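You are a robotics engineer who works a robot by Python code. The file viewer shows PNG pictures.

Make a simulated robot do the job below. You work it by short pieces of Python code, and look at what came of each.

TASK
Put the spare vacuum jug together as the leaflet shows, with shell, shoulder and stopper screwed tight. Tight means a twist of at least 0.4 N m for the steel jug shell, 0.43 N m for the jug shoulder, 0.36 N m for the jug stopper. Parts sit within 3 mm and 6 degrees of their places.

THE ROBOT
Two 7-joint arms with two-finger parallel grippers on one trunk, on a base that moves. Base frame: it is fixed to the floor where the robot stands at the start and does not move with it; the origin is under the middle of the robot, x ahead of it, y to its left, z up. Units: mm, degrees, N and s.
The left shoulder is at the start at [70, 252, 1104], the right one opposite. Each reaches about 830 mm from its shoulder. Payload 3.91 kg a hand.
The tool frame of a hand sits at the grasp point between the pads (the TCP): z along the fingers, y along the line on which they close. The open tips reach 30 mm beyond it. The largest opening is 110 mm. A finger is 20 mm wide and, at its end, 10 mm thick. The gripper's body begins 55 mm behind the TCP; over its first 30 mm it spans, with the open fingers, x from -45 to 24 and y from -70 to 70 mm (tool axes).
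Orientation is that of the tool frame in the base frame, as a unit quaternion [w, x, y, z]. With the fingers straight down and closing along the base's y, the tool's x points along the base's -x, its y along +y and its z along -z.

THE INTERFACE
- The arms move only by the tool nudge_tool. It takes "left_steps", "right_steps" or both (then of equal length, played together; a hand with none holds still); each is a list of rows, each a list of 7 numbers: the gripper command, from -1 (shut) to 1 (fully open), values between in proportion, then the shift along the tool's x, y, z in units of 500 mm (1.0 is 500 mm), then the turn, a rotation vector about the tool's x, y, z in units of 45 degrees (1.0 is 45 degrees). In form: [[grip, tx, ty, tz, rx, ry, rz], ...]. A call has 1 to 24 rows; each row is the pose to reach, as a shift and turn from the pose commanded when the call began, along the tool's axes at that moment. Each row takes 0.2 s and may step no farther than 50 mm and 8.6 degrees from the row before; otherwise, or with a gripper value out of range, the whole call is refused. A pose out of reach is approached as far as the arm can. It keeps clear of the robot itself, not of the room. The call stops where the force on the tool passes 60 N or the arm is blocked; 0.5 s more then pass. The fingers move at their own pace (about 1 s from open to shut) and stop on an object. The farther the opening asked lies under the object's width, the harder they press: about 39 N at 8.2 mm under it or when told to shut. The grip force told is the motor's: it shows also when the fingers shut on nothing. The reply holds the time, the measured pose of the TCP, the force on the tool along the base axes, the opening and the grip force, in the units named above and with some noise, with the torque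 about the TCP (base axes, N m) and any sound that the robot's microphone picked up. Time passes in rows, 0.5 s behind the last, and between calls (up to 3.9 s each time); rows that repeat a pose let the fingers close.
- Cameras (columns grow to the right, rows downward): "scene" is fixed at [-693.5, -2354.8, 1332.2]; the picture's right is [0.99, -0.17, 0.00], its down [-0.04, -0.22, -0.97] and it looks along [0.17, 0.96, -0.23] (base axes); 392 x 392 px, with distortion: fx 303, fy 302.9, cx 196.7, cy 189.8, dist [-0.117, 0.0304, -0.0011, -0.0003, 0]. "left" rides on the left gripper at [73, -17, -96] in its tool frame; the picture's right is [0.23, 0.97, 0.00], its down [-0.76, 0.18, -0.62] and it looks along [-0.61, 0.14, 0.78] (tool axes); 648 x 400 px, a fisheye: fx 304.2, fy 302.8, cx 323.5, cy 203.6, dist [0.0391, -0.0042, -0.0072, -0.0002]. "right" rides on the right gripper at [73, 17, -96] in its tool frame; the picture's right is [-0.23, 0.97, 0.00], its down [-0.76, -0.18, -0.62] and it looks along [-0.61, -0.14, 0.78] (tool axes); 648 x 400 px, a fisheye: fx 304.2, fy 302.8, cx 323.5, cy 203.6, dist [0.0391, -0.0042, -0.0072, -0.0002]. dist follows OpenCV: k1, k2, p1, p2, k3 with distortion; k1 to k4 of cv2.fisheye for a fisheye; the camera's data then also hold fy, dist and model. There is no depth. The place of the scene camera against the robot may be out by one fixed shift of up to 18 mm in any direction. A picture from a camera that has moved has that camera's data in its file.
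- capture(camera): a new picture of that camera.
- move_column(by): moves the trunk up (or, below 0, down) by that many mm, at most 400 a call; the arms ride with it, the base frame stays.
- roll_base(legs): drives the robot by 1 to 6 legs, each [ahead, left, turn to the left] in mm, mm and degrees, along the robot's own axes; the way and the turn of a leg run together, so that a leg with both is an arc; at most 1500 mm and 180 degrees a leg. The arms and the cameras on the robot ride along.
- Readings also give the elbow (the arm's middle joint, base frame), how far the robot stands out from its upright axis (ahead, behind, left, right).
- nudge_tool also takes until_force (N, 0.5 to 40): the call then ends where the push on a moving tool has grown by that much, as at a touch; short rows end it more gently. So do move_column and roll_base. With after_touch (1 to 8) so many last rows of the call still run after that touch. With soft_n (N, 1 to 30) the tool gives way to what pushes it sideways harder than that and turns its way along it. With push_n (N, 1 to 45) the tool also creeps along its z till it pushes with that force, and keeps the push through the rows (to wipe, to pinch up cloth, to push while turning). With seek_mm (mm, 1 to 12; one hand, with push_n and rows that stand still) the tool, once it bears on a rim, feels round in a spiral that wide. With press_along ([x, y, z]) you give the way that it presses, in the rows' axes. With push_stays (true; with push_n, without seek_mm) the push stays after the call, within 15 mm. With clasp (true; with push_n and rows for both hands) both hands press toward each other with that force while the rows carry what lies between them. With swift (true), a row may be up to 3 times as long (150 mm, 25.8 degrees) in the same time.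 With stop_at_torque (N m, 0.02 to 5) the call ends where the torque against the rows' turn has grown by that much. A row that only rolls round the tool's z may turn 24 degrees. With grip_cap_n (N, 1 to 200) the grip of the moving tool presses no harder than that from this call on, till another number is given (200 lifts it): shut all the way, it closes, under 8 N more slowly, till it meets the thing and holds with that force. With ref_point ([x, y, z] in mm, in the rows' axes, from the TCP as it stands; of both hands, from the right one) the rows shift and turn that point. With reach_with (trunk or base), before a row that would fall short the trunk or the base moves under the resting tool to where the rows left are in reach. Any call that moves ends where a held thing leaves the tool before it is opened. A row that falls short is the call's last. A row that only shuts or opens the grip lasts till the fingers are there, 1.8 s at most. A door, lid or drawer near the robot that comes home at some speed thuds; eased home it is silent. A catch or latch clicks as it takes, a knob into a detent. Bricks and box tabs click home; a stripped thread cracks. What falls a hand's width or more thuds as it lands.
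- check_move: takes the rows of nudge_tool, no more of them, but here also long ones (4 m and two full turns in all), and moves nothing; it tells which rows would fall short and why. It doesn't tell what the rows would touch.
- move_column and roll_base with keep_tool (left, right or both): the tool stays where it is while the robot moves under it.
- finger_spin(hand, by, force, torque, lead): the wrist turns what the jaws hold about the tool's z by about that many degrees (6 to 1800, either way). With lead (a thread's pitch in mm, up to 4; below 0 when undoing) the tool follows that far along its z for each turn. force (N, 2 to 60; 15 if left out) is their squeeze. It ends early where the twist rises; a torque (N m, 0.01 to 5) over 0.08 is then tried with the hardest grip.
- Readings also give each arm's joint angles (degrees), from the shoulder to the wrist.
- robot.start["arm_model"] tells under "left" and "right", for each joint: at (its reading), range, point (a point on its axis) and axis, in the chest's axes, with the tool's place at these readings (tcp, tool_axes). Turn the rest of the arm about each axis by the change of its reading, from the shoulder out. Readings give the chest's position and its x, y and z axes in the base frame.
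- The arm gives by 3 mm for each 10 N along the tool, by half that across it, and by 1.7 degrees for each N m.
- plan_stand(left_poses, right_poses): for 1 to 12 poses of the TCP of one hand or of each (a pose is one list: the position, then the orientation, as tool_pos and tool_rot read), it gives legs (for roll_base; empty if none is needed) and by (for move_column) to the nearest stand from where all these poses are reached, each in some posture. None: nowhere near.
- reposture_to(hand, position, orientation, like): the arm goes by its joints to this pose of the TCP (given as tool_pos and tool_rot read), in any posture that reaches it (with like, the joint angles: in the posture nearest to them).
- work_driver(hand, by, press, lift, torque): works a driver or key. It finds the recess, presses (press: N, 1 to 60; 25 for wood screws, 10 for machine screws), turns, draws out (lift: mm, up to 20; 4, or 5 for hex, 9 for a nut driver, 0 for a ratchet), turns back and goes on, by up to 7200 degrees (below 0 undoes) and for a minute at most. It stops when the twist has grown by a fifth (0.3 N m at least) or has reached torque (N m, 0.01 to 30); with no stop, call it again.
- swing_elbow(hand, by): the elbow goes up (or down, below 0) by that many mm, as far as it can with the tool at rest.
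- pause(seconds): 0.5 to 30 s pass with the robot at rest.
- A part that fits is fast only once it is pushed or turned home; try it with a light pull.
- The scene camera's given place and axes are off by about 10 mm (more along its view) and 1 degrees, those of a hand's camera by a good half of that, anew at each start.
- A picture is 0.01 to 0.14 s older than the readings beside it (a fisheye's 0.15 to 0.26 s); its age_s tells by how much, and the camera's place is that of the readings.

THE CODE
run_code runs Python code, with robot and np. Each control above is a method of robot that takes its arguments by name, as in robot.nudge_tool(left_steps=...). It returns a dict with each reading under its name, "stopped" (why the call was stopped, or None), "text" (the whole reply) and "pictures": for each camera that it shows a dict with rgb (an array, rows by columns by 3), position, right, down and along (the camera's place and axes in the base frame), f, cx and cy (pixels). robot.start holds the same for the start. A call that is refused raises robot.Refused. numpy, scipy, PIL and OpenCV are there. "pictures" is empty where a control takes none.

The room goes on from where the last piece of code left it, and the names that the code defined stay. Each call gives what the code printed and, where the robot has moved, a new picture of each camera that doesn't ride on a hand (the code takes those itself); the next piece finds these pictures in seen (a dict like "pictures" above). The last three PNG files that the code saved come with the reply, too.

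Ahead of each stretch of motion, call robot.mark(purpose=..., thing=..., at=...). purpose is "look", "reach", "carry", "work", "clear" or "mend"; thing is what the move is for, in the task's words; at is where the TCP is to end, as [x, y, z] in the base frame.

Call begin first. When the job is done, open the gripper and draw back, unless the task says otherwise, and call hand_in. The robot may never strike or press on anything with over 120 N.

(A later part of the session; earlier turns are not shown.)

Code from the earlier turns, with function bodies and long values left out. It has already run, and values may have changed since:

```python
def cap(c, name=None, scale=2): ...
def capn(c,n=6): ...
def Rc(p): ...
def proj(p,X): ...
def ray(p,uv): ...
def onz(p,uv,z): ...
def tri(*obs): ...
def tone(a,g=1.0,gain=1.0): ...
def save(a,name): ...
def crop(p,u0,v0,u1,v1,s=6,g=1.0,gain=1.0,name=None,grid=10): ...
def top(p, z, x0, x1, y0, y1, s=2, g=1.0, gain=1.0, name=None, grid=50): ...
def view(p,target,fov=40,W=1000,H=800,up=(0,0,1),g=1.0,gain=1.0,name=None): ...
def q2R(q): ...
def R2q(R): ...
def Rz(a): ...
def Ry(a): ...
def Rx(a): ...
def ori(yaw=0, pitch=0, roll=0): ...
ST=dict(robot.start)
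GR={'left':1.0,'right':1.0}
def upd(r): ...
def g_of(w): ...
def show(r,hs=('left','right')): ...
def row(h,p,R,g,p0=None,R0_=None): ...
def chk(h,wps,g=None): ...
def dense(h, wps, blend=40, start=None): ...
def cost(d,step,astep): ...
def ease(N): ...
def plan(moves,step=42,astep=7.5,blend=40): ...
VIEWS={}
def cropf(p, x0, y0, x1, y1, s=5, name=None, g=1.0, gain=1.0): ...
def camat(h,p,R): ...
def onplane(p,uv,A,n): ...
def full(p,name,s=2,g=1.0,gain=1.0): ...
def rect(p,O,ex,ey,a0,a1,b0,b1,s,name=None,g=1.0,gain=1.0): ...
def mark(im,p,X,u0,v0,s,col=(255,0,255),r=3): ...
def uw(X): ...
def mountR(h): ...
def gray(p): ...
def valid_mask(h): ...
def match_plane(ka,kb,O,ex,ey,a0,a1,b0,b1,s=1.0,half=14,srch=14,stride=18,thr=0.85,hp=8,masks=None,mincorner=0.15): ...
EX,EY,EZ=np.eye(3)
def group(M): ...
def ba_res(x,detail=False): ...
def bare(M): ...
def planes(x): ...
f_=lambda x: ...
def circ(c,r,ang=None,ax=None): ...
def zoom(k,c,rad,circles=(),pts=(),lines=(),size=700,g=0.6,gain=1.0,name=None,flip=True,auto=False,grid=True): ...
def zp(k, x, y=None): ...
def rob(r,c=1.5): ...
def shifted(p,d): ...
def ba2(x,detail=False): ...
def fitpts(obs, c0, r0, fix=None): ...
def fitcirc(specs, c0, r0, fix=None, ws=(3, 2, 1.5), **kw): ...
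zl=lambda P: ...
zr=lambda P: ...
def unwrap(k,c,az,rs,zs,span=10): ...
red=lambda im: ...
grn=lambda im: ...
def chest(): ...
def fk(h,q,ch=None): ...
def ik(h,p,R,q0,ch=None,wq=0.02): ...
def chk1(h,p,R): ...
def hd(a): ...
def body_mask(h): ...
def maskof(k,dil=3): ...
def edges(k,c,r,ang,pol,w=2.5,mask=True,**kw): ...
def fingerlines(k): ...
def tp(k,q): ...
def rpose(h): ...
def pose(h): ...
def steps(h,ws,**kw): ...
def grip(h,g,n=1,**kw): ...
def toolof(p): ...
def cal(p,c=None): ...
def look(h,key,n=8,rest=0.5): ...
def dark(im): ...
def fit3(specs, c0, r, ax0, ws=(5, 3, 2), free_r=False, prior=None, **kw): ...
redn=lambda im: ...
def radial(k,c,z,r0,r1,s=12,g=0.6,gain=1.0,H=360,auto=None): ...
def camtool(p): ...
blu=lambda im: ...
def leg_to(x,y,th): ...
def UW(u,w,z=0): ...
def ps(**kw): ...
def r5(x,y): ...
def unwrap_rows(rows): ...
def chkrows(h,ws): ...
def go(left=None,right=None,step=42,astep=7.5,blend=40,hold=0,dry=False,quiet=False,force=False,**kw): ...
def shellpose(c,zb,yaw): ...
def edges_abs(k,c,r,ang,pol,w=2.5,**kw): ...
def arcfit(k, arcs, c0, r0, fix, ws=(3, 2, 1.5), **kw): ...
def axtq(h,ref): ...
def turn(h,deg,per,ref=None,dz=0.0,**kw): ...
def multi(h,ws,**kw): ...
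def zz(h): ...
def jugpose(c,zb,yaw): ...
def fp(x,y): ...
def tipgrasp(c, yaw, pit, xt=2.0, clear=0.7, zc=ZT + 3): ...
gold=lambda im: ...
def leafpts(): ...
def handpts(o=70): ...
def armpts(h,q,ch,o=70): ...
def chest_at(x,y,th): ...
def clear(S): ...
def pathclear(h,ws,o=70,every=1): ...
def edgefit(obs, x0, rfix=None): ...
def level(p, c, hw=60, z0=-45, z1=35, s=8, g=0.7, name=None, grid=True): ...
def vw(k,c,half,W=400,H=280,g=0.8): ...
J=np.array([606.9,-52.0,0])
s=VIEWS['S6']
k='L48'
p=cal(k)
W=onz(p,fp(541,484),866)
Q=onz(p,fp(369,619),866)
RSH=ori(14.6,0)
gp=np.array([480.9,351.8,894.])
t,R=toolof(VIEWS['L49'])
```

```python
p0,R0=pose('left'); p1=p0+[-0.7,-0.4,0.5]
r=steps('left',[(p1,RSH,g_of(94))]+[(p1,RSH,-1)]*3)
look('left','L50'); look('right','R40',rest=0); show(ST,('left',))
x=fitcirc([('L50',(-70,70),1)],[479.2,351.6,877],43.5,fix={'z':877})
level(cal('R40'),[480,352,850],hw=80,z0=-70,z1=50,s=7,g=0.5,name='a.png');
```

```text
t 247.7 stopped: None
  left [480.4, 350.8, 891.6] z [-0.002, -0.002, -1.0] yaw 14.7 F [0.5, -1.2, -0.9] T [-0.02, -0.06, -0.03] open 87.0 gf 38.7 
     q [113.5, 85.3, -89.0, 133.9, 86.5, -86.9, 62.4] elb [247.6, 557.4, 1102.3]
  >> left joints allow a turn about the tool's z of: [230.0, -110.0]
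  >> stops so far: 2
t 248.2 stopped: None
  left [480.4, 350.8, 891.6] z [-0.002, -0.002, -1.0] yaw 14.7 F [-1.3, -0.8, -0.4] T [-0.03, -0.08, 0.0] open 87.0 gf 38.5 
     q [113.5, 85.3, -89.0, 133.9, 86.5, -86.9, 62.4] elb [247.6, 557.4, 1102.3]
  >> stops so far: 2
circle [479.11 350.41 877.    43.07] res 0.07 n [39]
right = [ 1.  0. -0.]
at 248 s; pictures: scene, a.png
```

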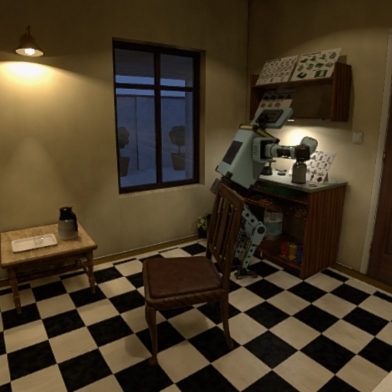

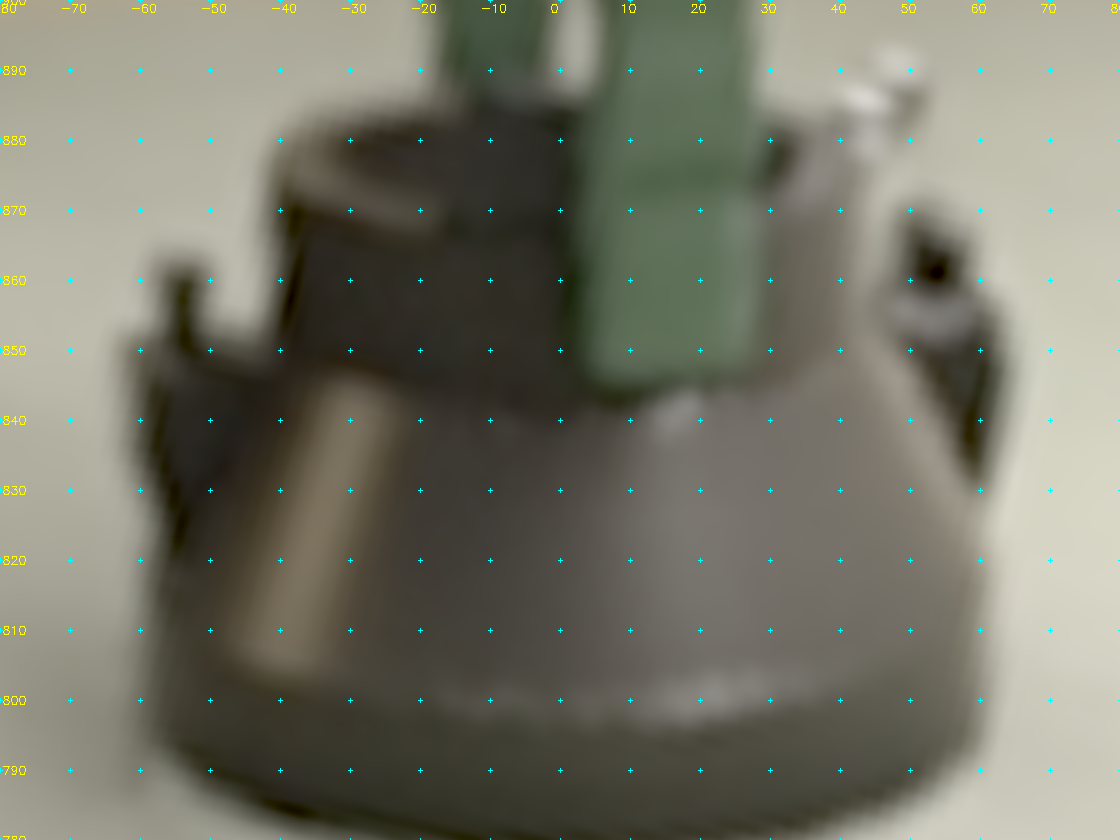

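```python
p0,R0=pose('left')
r=steps('left',[(p0+[0,0,4],RSH,-1),(p0+[0,0,8],RSH,-1)])
def inhand(k):
    t,R=toolof(VIEWS[k]); x=fitcirc([(k,(-70,70),1)],t+[-1,0,-15],43.1,fix={'r':43.1},ws=(5,3,2)); print('   in hand',R.T@(x[:3]-t))
inhand('L50')
for i in range(2):
    r=upd(robot.pause(seconds=0.7)); print(r['time'],r['left_opening'],r['left_grip_force'],r['left_ft_force'],r['left_wrist_torque'])
    look('left','L51',rest=0); inhand('L51')
look('right','R41',rest=0); level(cal('R41'),[480,352,850],hw=80,z0=-70,z1=50,s=7,g=0.5,name='a.png'); full(cal('L51'),'b.png',g=0.6)
```

```text
t 249.1 stopped: None
  left [481.4, 351.4, 899.9] z [-0.004, -0.001, -1.0] yaw 14.7 F [-1.0, -0.4, -2.8] T [0.02, 0.0, -0.03] open 87.0 gf 39.0 
     q [114.2, 85.2, -88.0, 133.9, 87.7, -88.1, 62.3] elb [248.7, 555.4, 1103.5]
  >> left joints allow a turn about the tool's z of: [230.0, -110.0]
  >> stops so far: 2
circle [479.2  350.46 876.88  43.1 ] res 0.07 n [39]
   in hand [ 1.22  0.   14.73]
249.8 87.0 38.3 [-0.7, -0.5, -1.8] [-0.04, 0.03, 0.0]
circle [482.81 352.72 882.47  43.1 ] res 0.18 n [38]
   in hand [-1.56  0.97 17.42]
250.5 87.0 39.3 [-0.2, 0.4, -1.9] [0.02, -0.03, 0.01]
circle [482.58 352.54 882.64  43.1 ] res 0.16 n [37]
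   in hand [-1.29  0.86 17.16]
right = [ 1.  0. -0.]
at 250 s; pictures: scene, a.png, b.png
```

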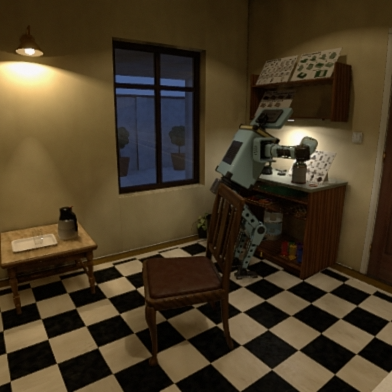

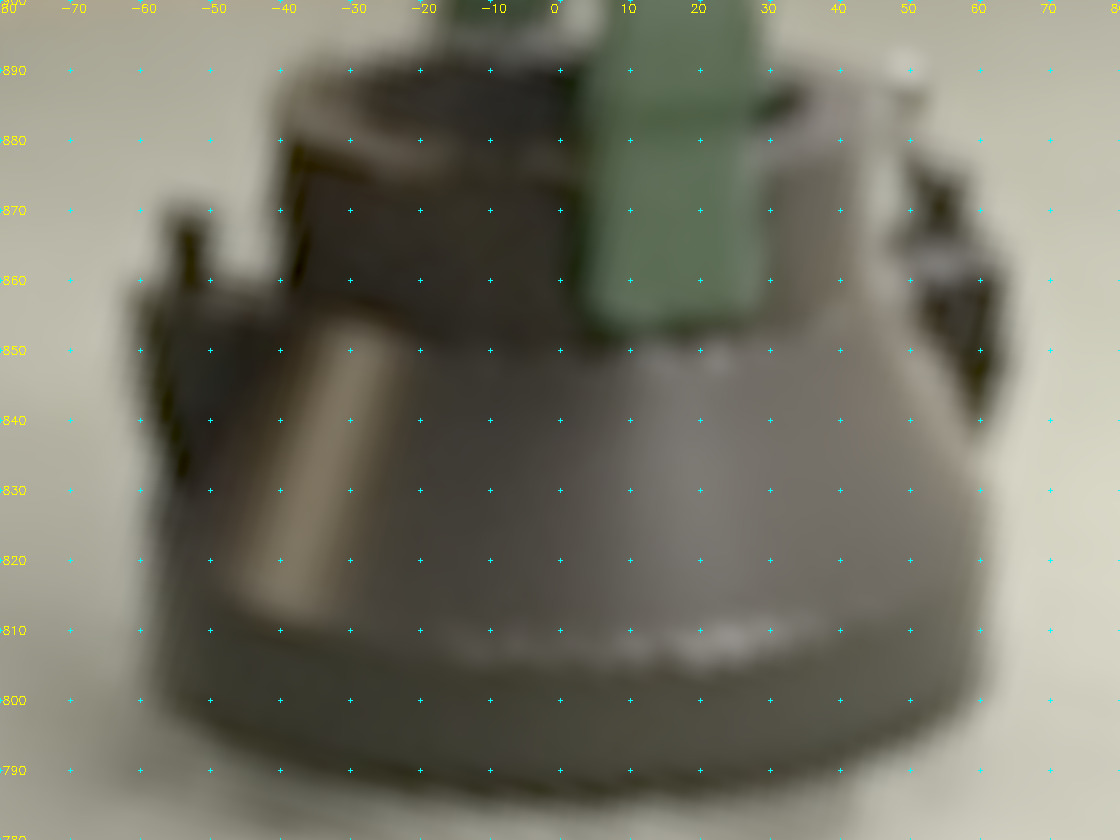

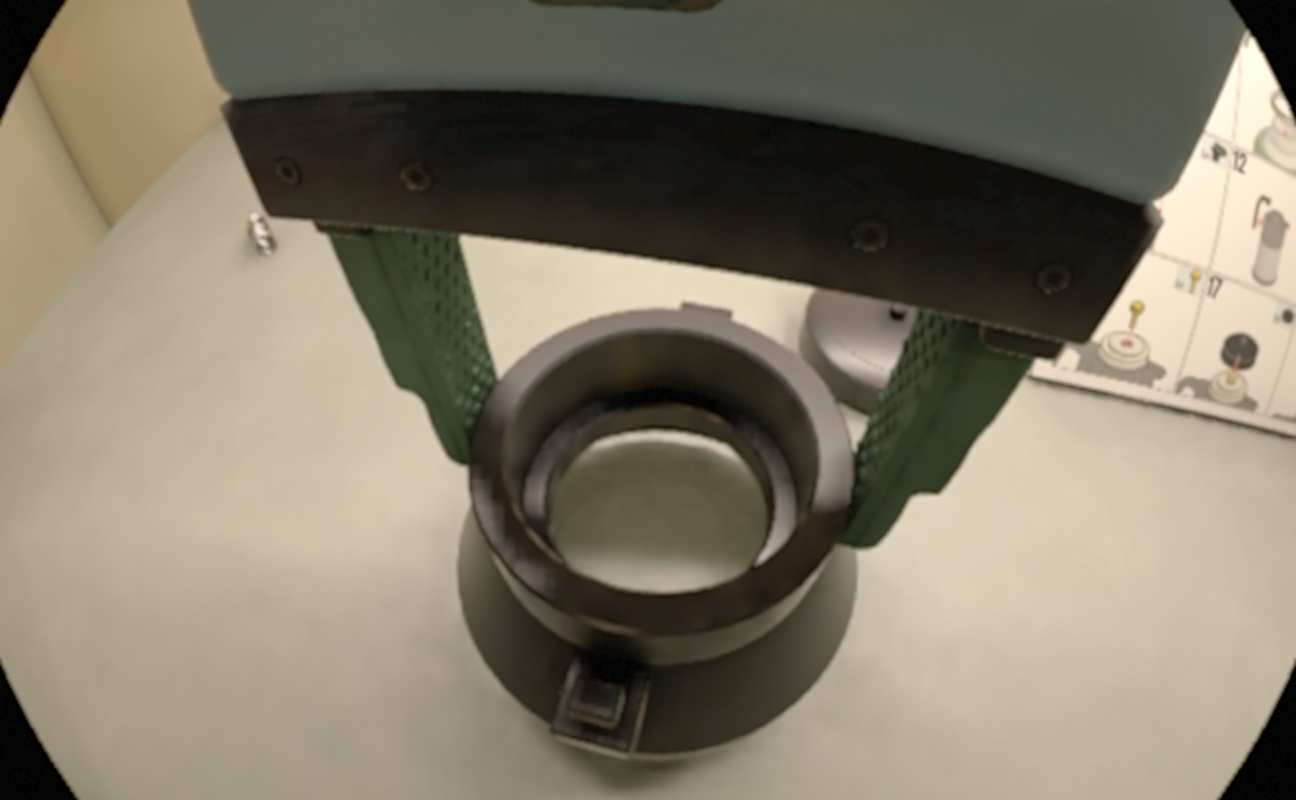

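```python
a=cropf(VIEWS['L50'],210,140,450,395,s=3,g=0.6); b=cropf(VIEWS['L51'],210,140,450,395,s=3,g=0.6); c=cropf(VIEWS['L47'],210,140,450,395,s=3,g=0.6)
m=np.stack([a.mean(2),b.mean(2),b.mean(2)],-1)
save(np.hstack([m,c]),'a.png')
```

```text
at 250 s; pictures: a.png
```

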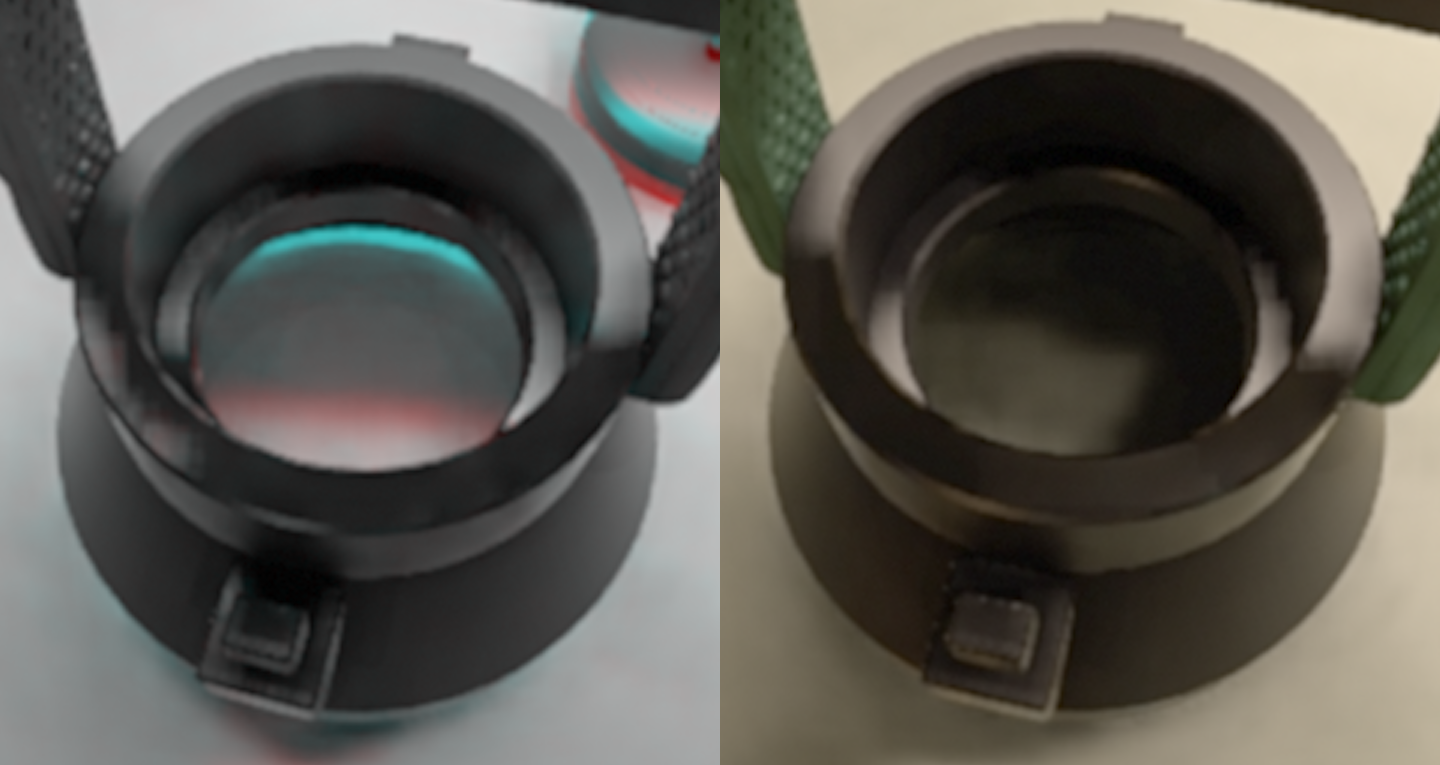

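```python
p0,R0=pose('left'); RS0=ori(76,0); SHIN=np.array([1.2,0,0]); pj=J-RS0@SHIN
ws=[(np.array([505.,290,918]),ori(20,0),-1),(np.array([575.,120,985]),ori(42,0),-1),(np.array([594.,88,1106]),ori(60,0),-1),(pj+[0,0,1114],RS0,-1),(pj+[0,0,1064],RS0,-1)]
robot.mark(purpose='carry',thing='jug shoulder',at=(pj+[0,0,1051]).tolist())
r=go(left=ws,blend=22,step=24,astep=4.5)
look('left','L52'); look('right','R42',rest=0); full(cal('L52'),'a.png',g=0.6); level(cal('R42'),J+[0,0,975],hw=80,z0=-55,z1=85,s=7,name='b.png');
```

```text
t 256.5 stopped: None
  left [606.0, -50.9, 1061.4] z [0.004, -0.005, -1.0] yaw 75.6 F [-0.2, -0.1, -1.4] T [0.0, 0.01, 0.04] open 87.0 gf 38.6 
     q [137.1, 6.9, -87.5, 85.7, 107.2, -95.5, 154.7] elb [516.3, 243.6, 1209.9]
  >> left joints allow a turn about the tool's z of: [330.0, -20.0]
  >> stops so far: 2
right = [ 0.9  -0.43  0.  ]
at 257 s; pictures: scene, a.png, b.png
```

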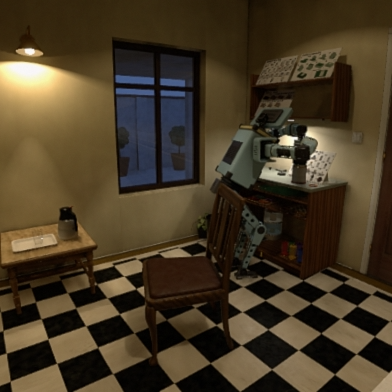

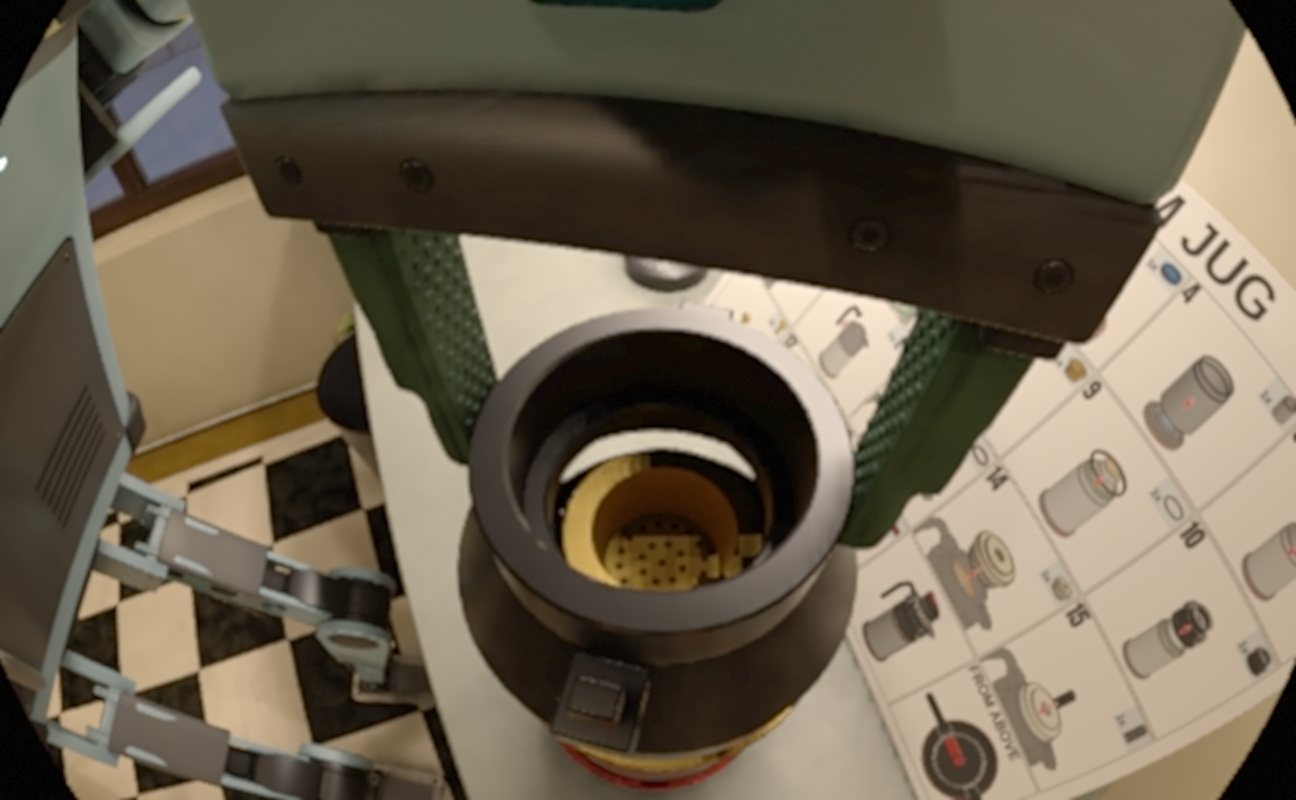

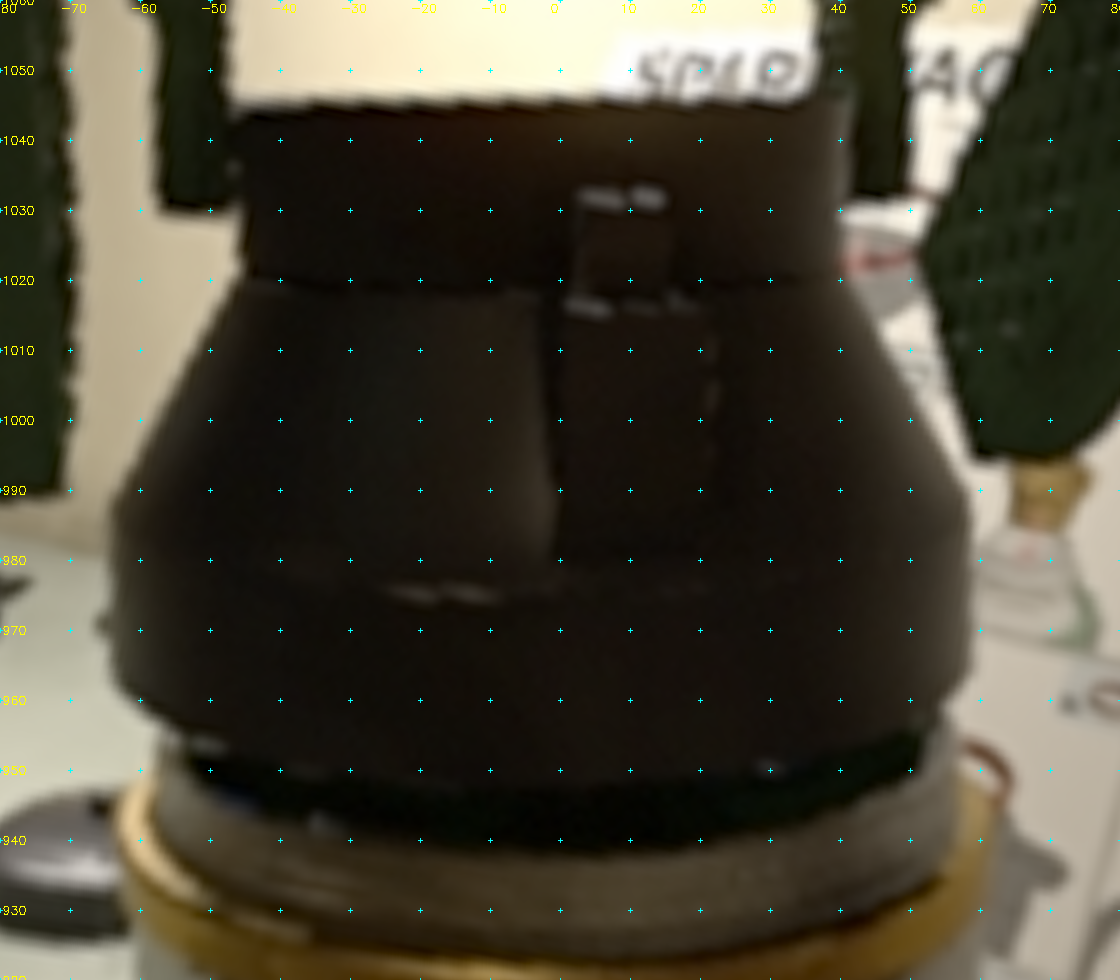

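```python
k='L52'; t,R=toolof(VIEWS[k]); c=t+R@np.array([1.2,0,14.7]); print(t,c)
zoom(k,J+[0,0,1000],95,circles=[(J+[0,0,1003],27.4),(J+[0,0,1003],19.7),(J+[0,0,938],62.1),(J+[0,0,804],65),(c,43.3),(c-[0,0,79.5],60.5),(c-[0,0,59],60.5)],size=1100,g=0.55,name='a.png')
top(cal(k),1003,570,645,-90,-15,s=10,g=0.7,grid=5,name='b.png');
```

```text
[ 606.1  -50.8 1061.6] [ 605.85  -52.03 1046.9 ]
at 257 s; pictures: a.png, b.png
```

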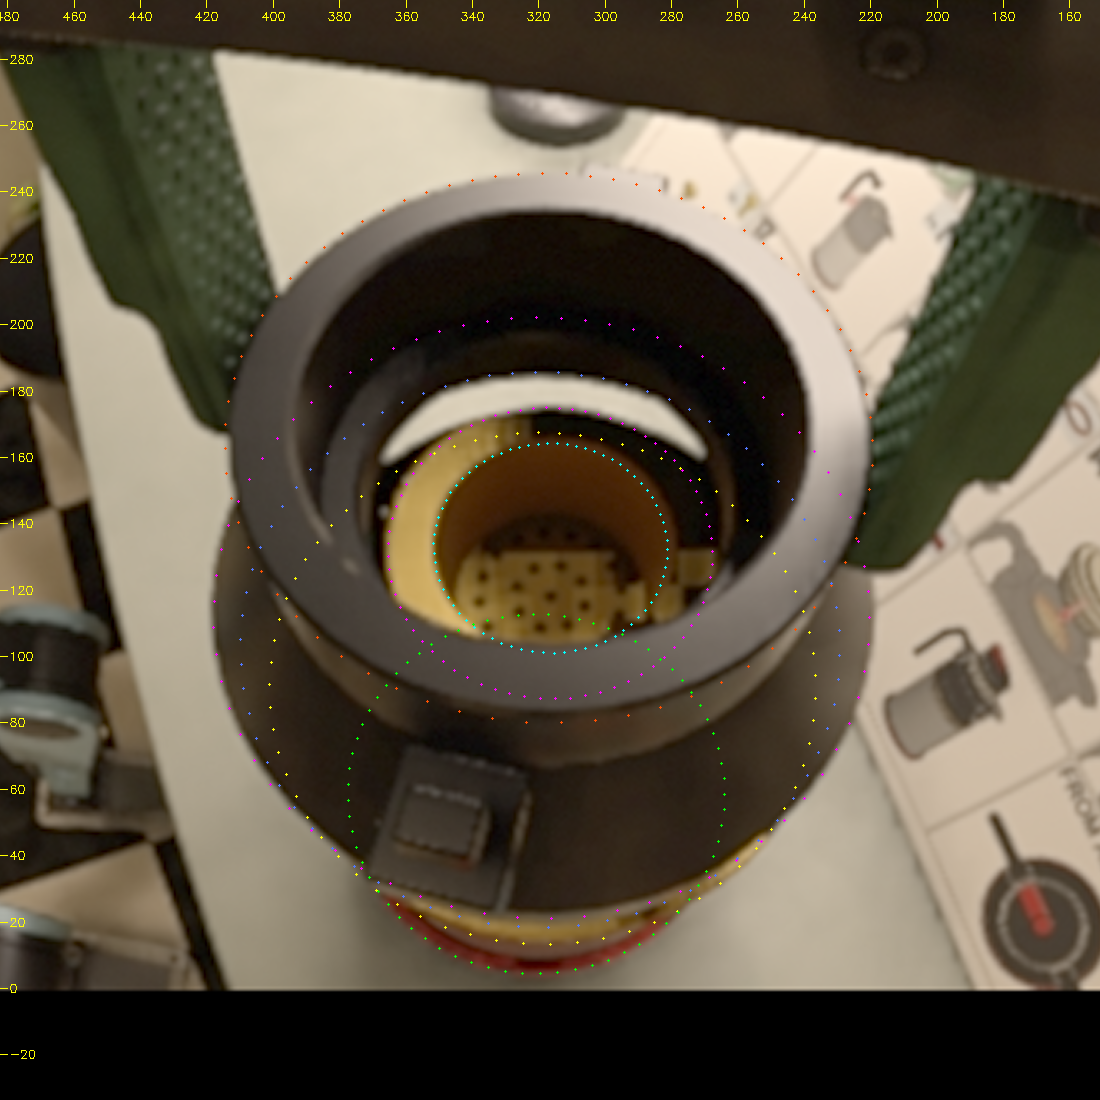

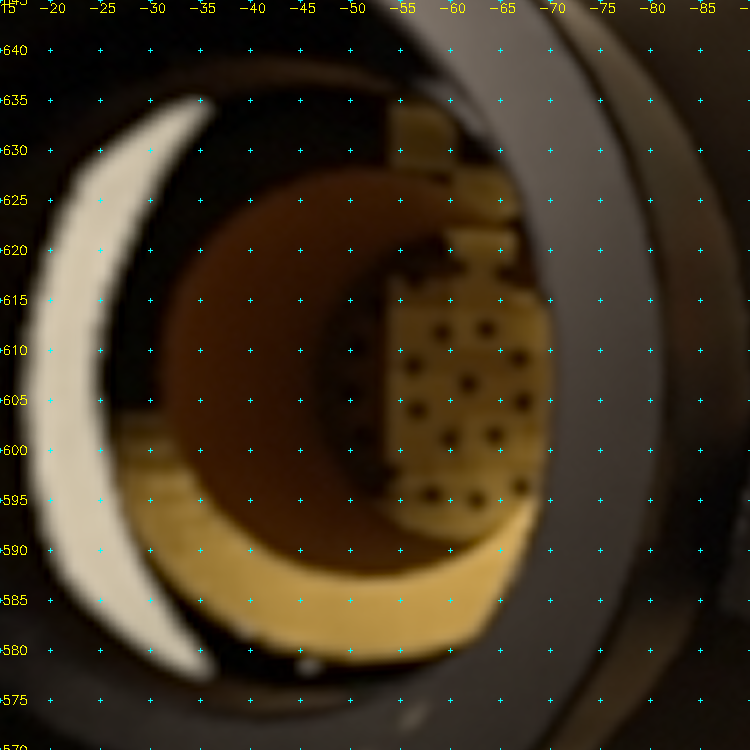

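```python
p0,R0=pose('left'); RS0=ori(75.6,0); d=np.array([1.9,-0.8,0])
r=steps('left',[(p0+d+[0,0,-z],RS0) for z in (1,4,6,8,10,12,14,16,18,20,22)],until_force=4)
look('right','R43'); level(cal('R43'),J+[0,0,975],hw=80,z0=-55,z1=85,s=7,g=0.55,name='b.png'); show(ST,('left',))
```

```text
t 259.6 stopped: stopped in row 11 (left hand): the force on the tool changed by as much as was asked; the commanded pose now lies on the row's line, as far along as the tool got
  left [606.7, -51.2, 1045.5] z [0.002, 0.004, -1.0] yaw 75.7 F [-0.6, -0.6, -2.9] T [-0.02, -0.21, -0.06] open 87.0 gf 38.7 
     q [135.7, 6.5, -88.3, 86.0, 105.9, -94.9, 154.9] elb [518.8, 241.1, 1207.4]
  >> left joints allow a turn about the tool's z of: [320.0, -20.0]
  >> stops so far: 2
  >> stopped in row 11 (left hand): the force on the tool changed by as much as was asked; the commanded pose now lies on the row's line, as far along as the tool got
right = [ 0.9  -0.43  0.  ]
t 260.1 stopped: None
  left [607.0, -50.8, 1045.6] z [-0.001, 0.004, -1.0] yaw 75.6 F [-0.5, -1.8, -3.2] T [-0.03, -0.17, -0.05] open 87.0 gf 38.7 
     q [135.6, 6.7, -88.3, 86.0, 105.9, -94.8, 154.8] elb [518.8, 241.1, 1207.4]
  >> stops so far: 2
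at 260 s; pictures: scene, b.png
```

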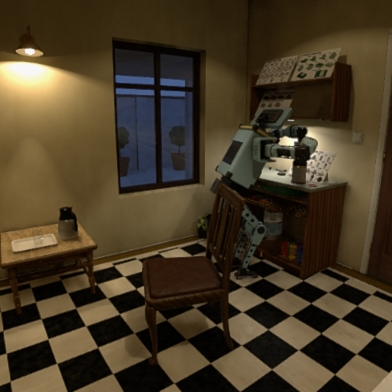

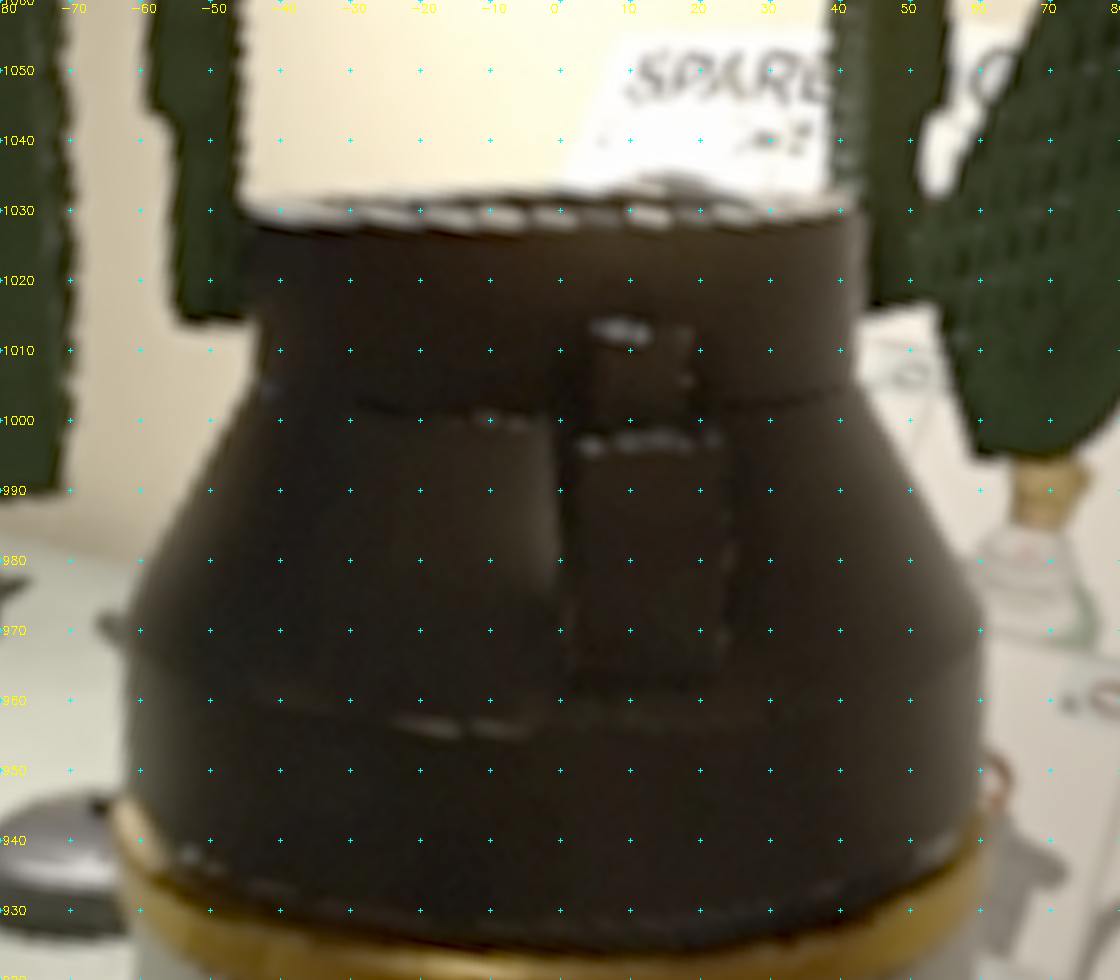

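```python
robot.mark(purpose='work',thing='jug shoulder',at=[607.,-51.,1041.])
r=turn('left',312,13,push_n=18,stop_at_torque=0.25)
look('right','R44',rest=0); level(cal('R44'),J+[0,0,975],hw=80,z0=-55,z1=85,s=7,g=0.55,name='b.png');
```

```text
t 265.4 stopped: None
  left [605.3, -50.1, 1044.1] z [-0.002, 0.005, -1.0] yaw 123.9 F [0.4, -0.3, 15.4] T [0.04, 0.12, 0.11] open 87.0 gf 38.5 
     q [121.3, 4.2, -70.7, 86.0, 90.9, -109.9, -154.7] elb [533.7, 230.2, 1129.9]
  >> left joints allow a turn about the tool's z of: [10.0, -330.0]
  >> stops so far: 2
   axis at [ 605.3  -50.1 1044.1] twist 0.11
right = [ 0.9  -0.43  0.  ]
at 265 s; pictures: scene, b.png
```

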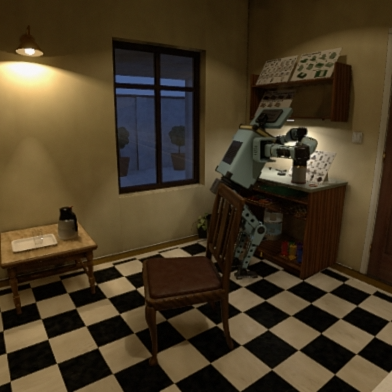

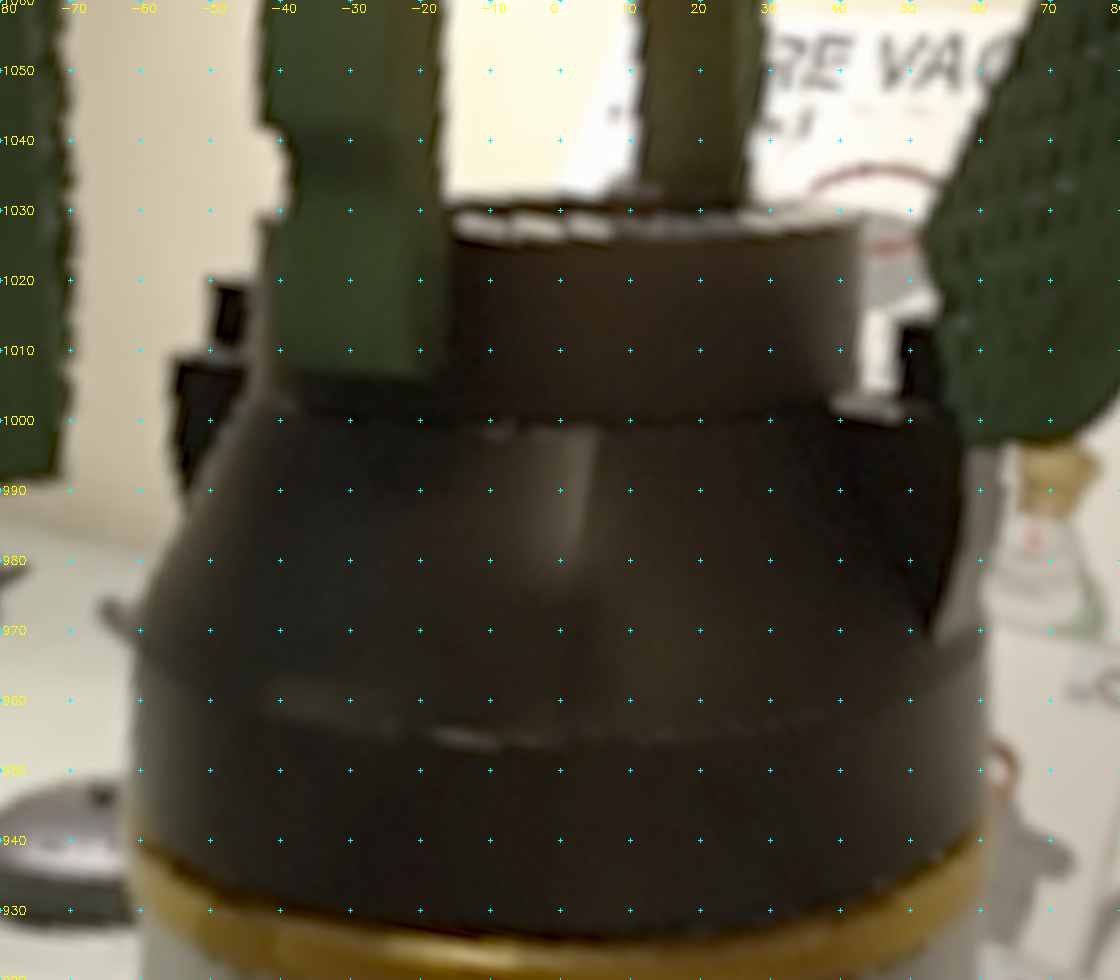

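```python
ims=[]
for k in ('R39','R43','R44'):
    p=cal(k); d=J-p['position']; d[2]=0; d/=np.linalg.norm(d); ex=np.cross(d,EZ)
    a=rect(p,J+[0,0,945]-d*60,ex,EZ,-25,25,-15,25,9,g=0.45); 
    b=rect(p,J+[0,0,945]-d*12,ex,EZ,-70,-45,-15,25,9,g=0.6); c=rect(p,J+[0,0,945]-d*12,ex,EZ,45,70,-15,25,9,g=0.6)
    ims.append(np.hstack([b,a,c]))
save(np.vstack(ims),'a.png')
```

```text
at 265 s; pictures: a.png
```

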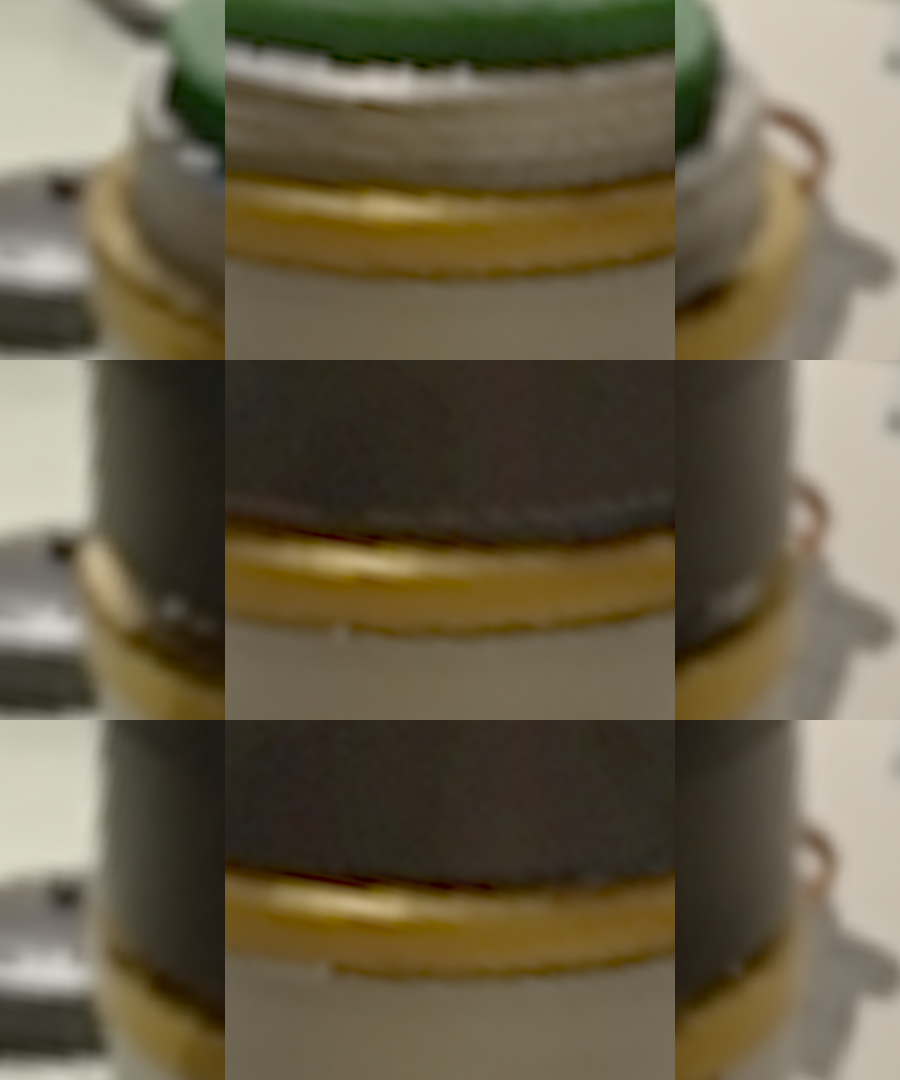

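```python
g=g_of(100)
r=upd(robot.nudge_tool(left_steps=[[-1,0,0,-6/500,0,0,0],[g,0,0,-6/500,0,0,0],[g,0,0,-20/500,0,0,0]])); GR['left']=g; show(r,('left',))
look('right','R45',rest=0); look('left','L53',rest=0); level(cal('R45'),J+[0,0,995],hw=80,z0=-55,z1=65,s=7,g=0.55,name='b.png');
x=fitcirc([('L53',(-70,70),1)],J+[0,0,1028],43.3,fix={'z':1028},ws=(5,3,2)); top(cal('L53'),1028,540,675,-120,15,s=6,g=0.5,grid=10,name='a.png');
```

```text
t 266.8 stopped: None
  left [606.5, -52.0, 1055.6] z [-0.003, 0.006, -1.0] yaw 123.7 F [0.4, 0.5, -0.1] T [0.01, 0.03, 0.0] open 100.6 gf 0.0 
     q [126.2, 4.9, -75.3, 85.0, 96.0, -106.2, -155.4] elb [526.5, 232.7, 1159.3]
  >> left joints allow a turn about the tool's z of: [10.0, -350.0]
  >> stops so far: 2
right = [ 0.91 -0.43  0.  ]
circle [ 606.28  -51.45 1028.     43.3 ] res 0.21 n [39]
at 267 s; pictures: scene, b.png, a.png
```

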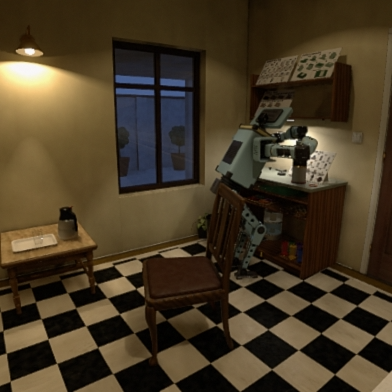

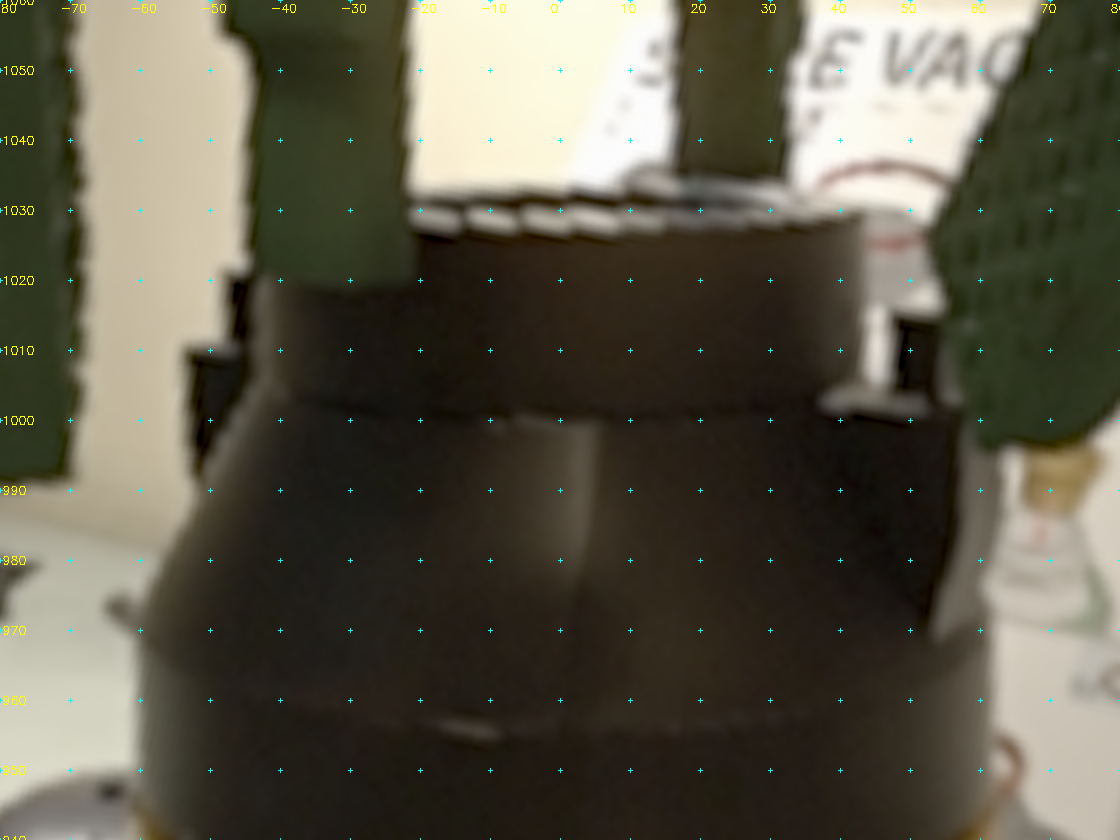

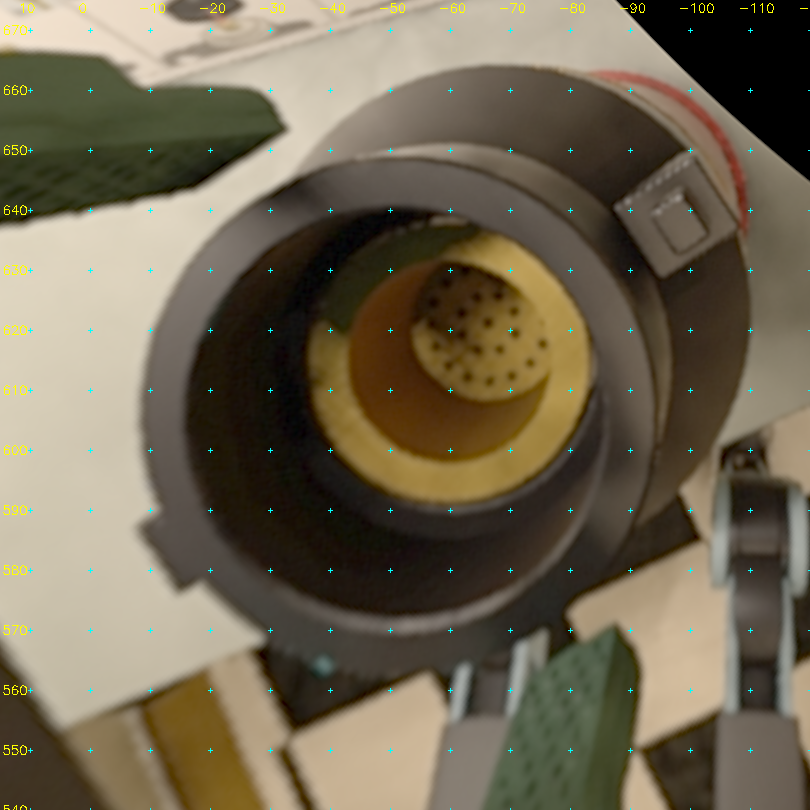

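```python
g=GR['left']
rows=[[g,0,0,0,0,0,-22*(i+1)/45] for i in range(8)]+[[g_of(95),0,0,8/500,0,0,-176/45],[g_of(95),0,0,12.5/500,0,0,-176/45],[-1,0,0,12.5/500,0,0,-176/45]]
r=upd(robot.nudge_tool(left_steps=rows)); GR['left']=-1; show(r,('left',))
```

```text
t 270.0 stopped: None
  left [606.8, -51.5, 1042.3] z [-0.001, 0.003, -1.0] yaw -60.0 F [-0.3, -1.0, 0.2] T [-0.02, 0.03, -0.02] open 87.4 gf 38.4 
     q [139.8, 6.7, -94.4, 86.3, 110.6, -89.7, 17.5] elb [512.0, 242.1, 1224.9]
  >> left joints allow a turn about the tool's z of: [190.0, -170.0]
  >> stops so far: 2
at 270 s; pictures: scene
```

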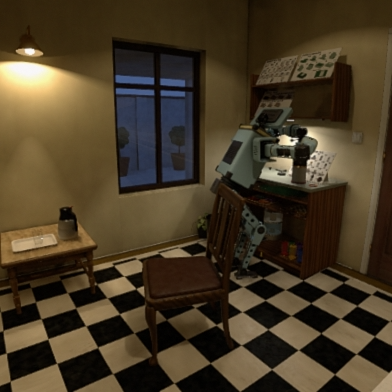

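```python
rows=[[-1,0,0,0,0,0,0]]*1+[[-1,0,0,0,0,0,7.3*(i+1)/45] for i in range(23)]
r=upd(robot.nudge_tool(left_steps=rows,push_n=36,stop_at_torque=0.5)); show(r,('left',))
look('right','R46',rest=0); level(cal('R46'),J+[0,0,985],hw=80,z0=-65,z1=65,s=7,g=0.55,name='b.png');
```

```text
t 275.4 stopped: None
  left [606.0, -51.8, 1038.5] z [0.008, -0.008, -1.0] yaw 132.2 F [0.3, 0.7, 33.1] T [-0.06, -0.17, 0.06] open 87.3 gf 38.9 
     q [126.7, 6.3, -78.8, 86.8, 96.6, -101.8, -146.8] elb [530.7, 241.3, 1160.0]
  >> left joints allow a turn about the tool's z of: [20.0, -340.0]
  >> stops so far: 2
right = [ 0.9  -0.44  0.  ]
at 275 s; pictures: scene, b.png
```

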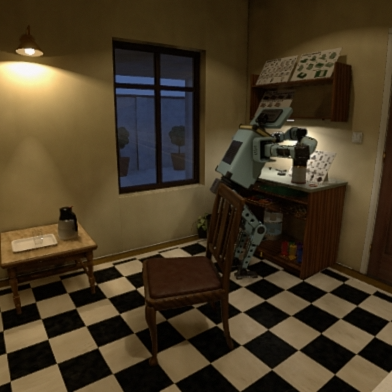

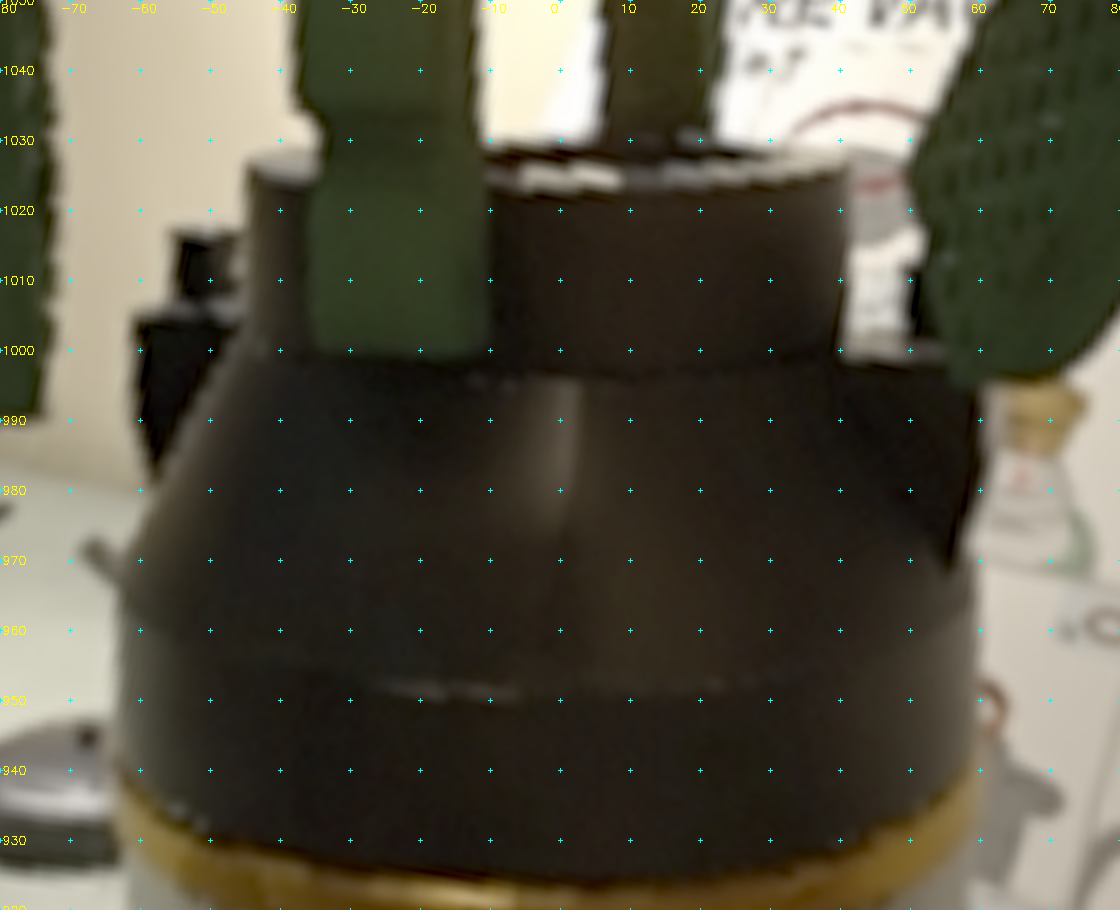

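```python
ims=[]
for k in ('R43','R45','R46'):
    p=cal(k); d=J-p['position']; d[2]=0; d/=np.linalg.norm(d); ex=np.cross(d,EZ)
    ims.append(rect(p,J+[0,0,945]-d*60,ex,EZ,-25,25,-15,95,8,g=0.45))
    col=rect(p,J+[0,0,945]-d*60,ex,EZ,-4,4,-15,95,10).mean(1); zz_=1040-np.arange(len(col))/10
    gy=col[:,0]-col[:,2]; m=zz_<960; th=gy[m].max()*0.55; zs=zz_[m][gy[m]>th]
    lum=col.mean(1); top_=zz_[np.argmax(lum*(zz_<1034)*(zz_>1022))]
    print(k,'ring',zs.max().round(1),zs.min().round(1),'rim glint',top_)
save(np.hstack(ims),'a.png')
```

```text
R43 ring 948.5 940.2 rim glint 1033.0
R45 ring 951.7 943.6 rim glint 1033.3
R46 ring 948.6 940.2 rim glint 1030.0
at 275 s; pictures: a.png
```

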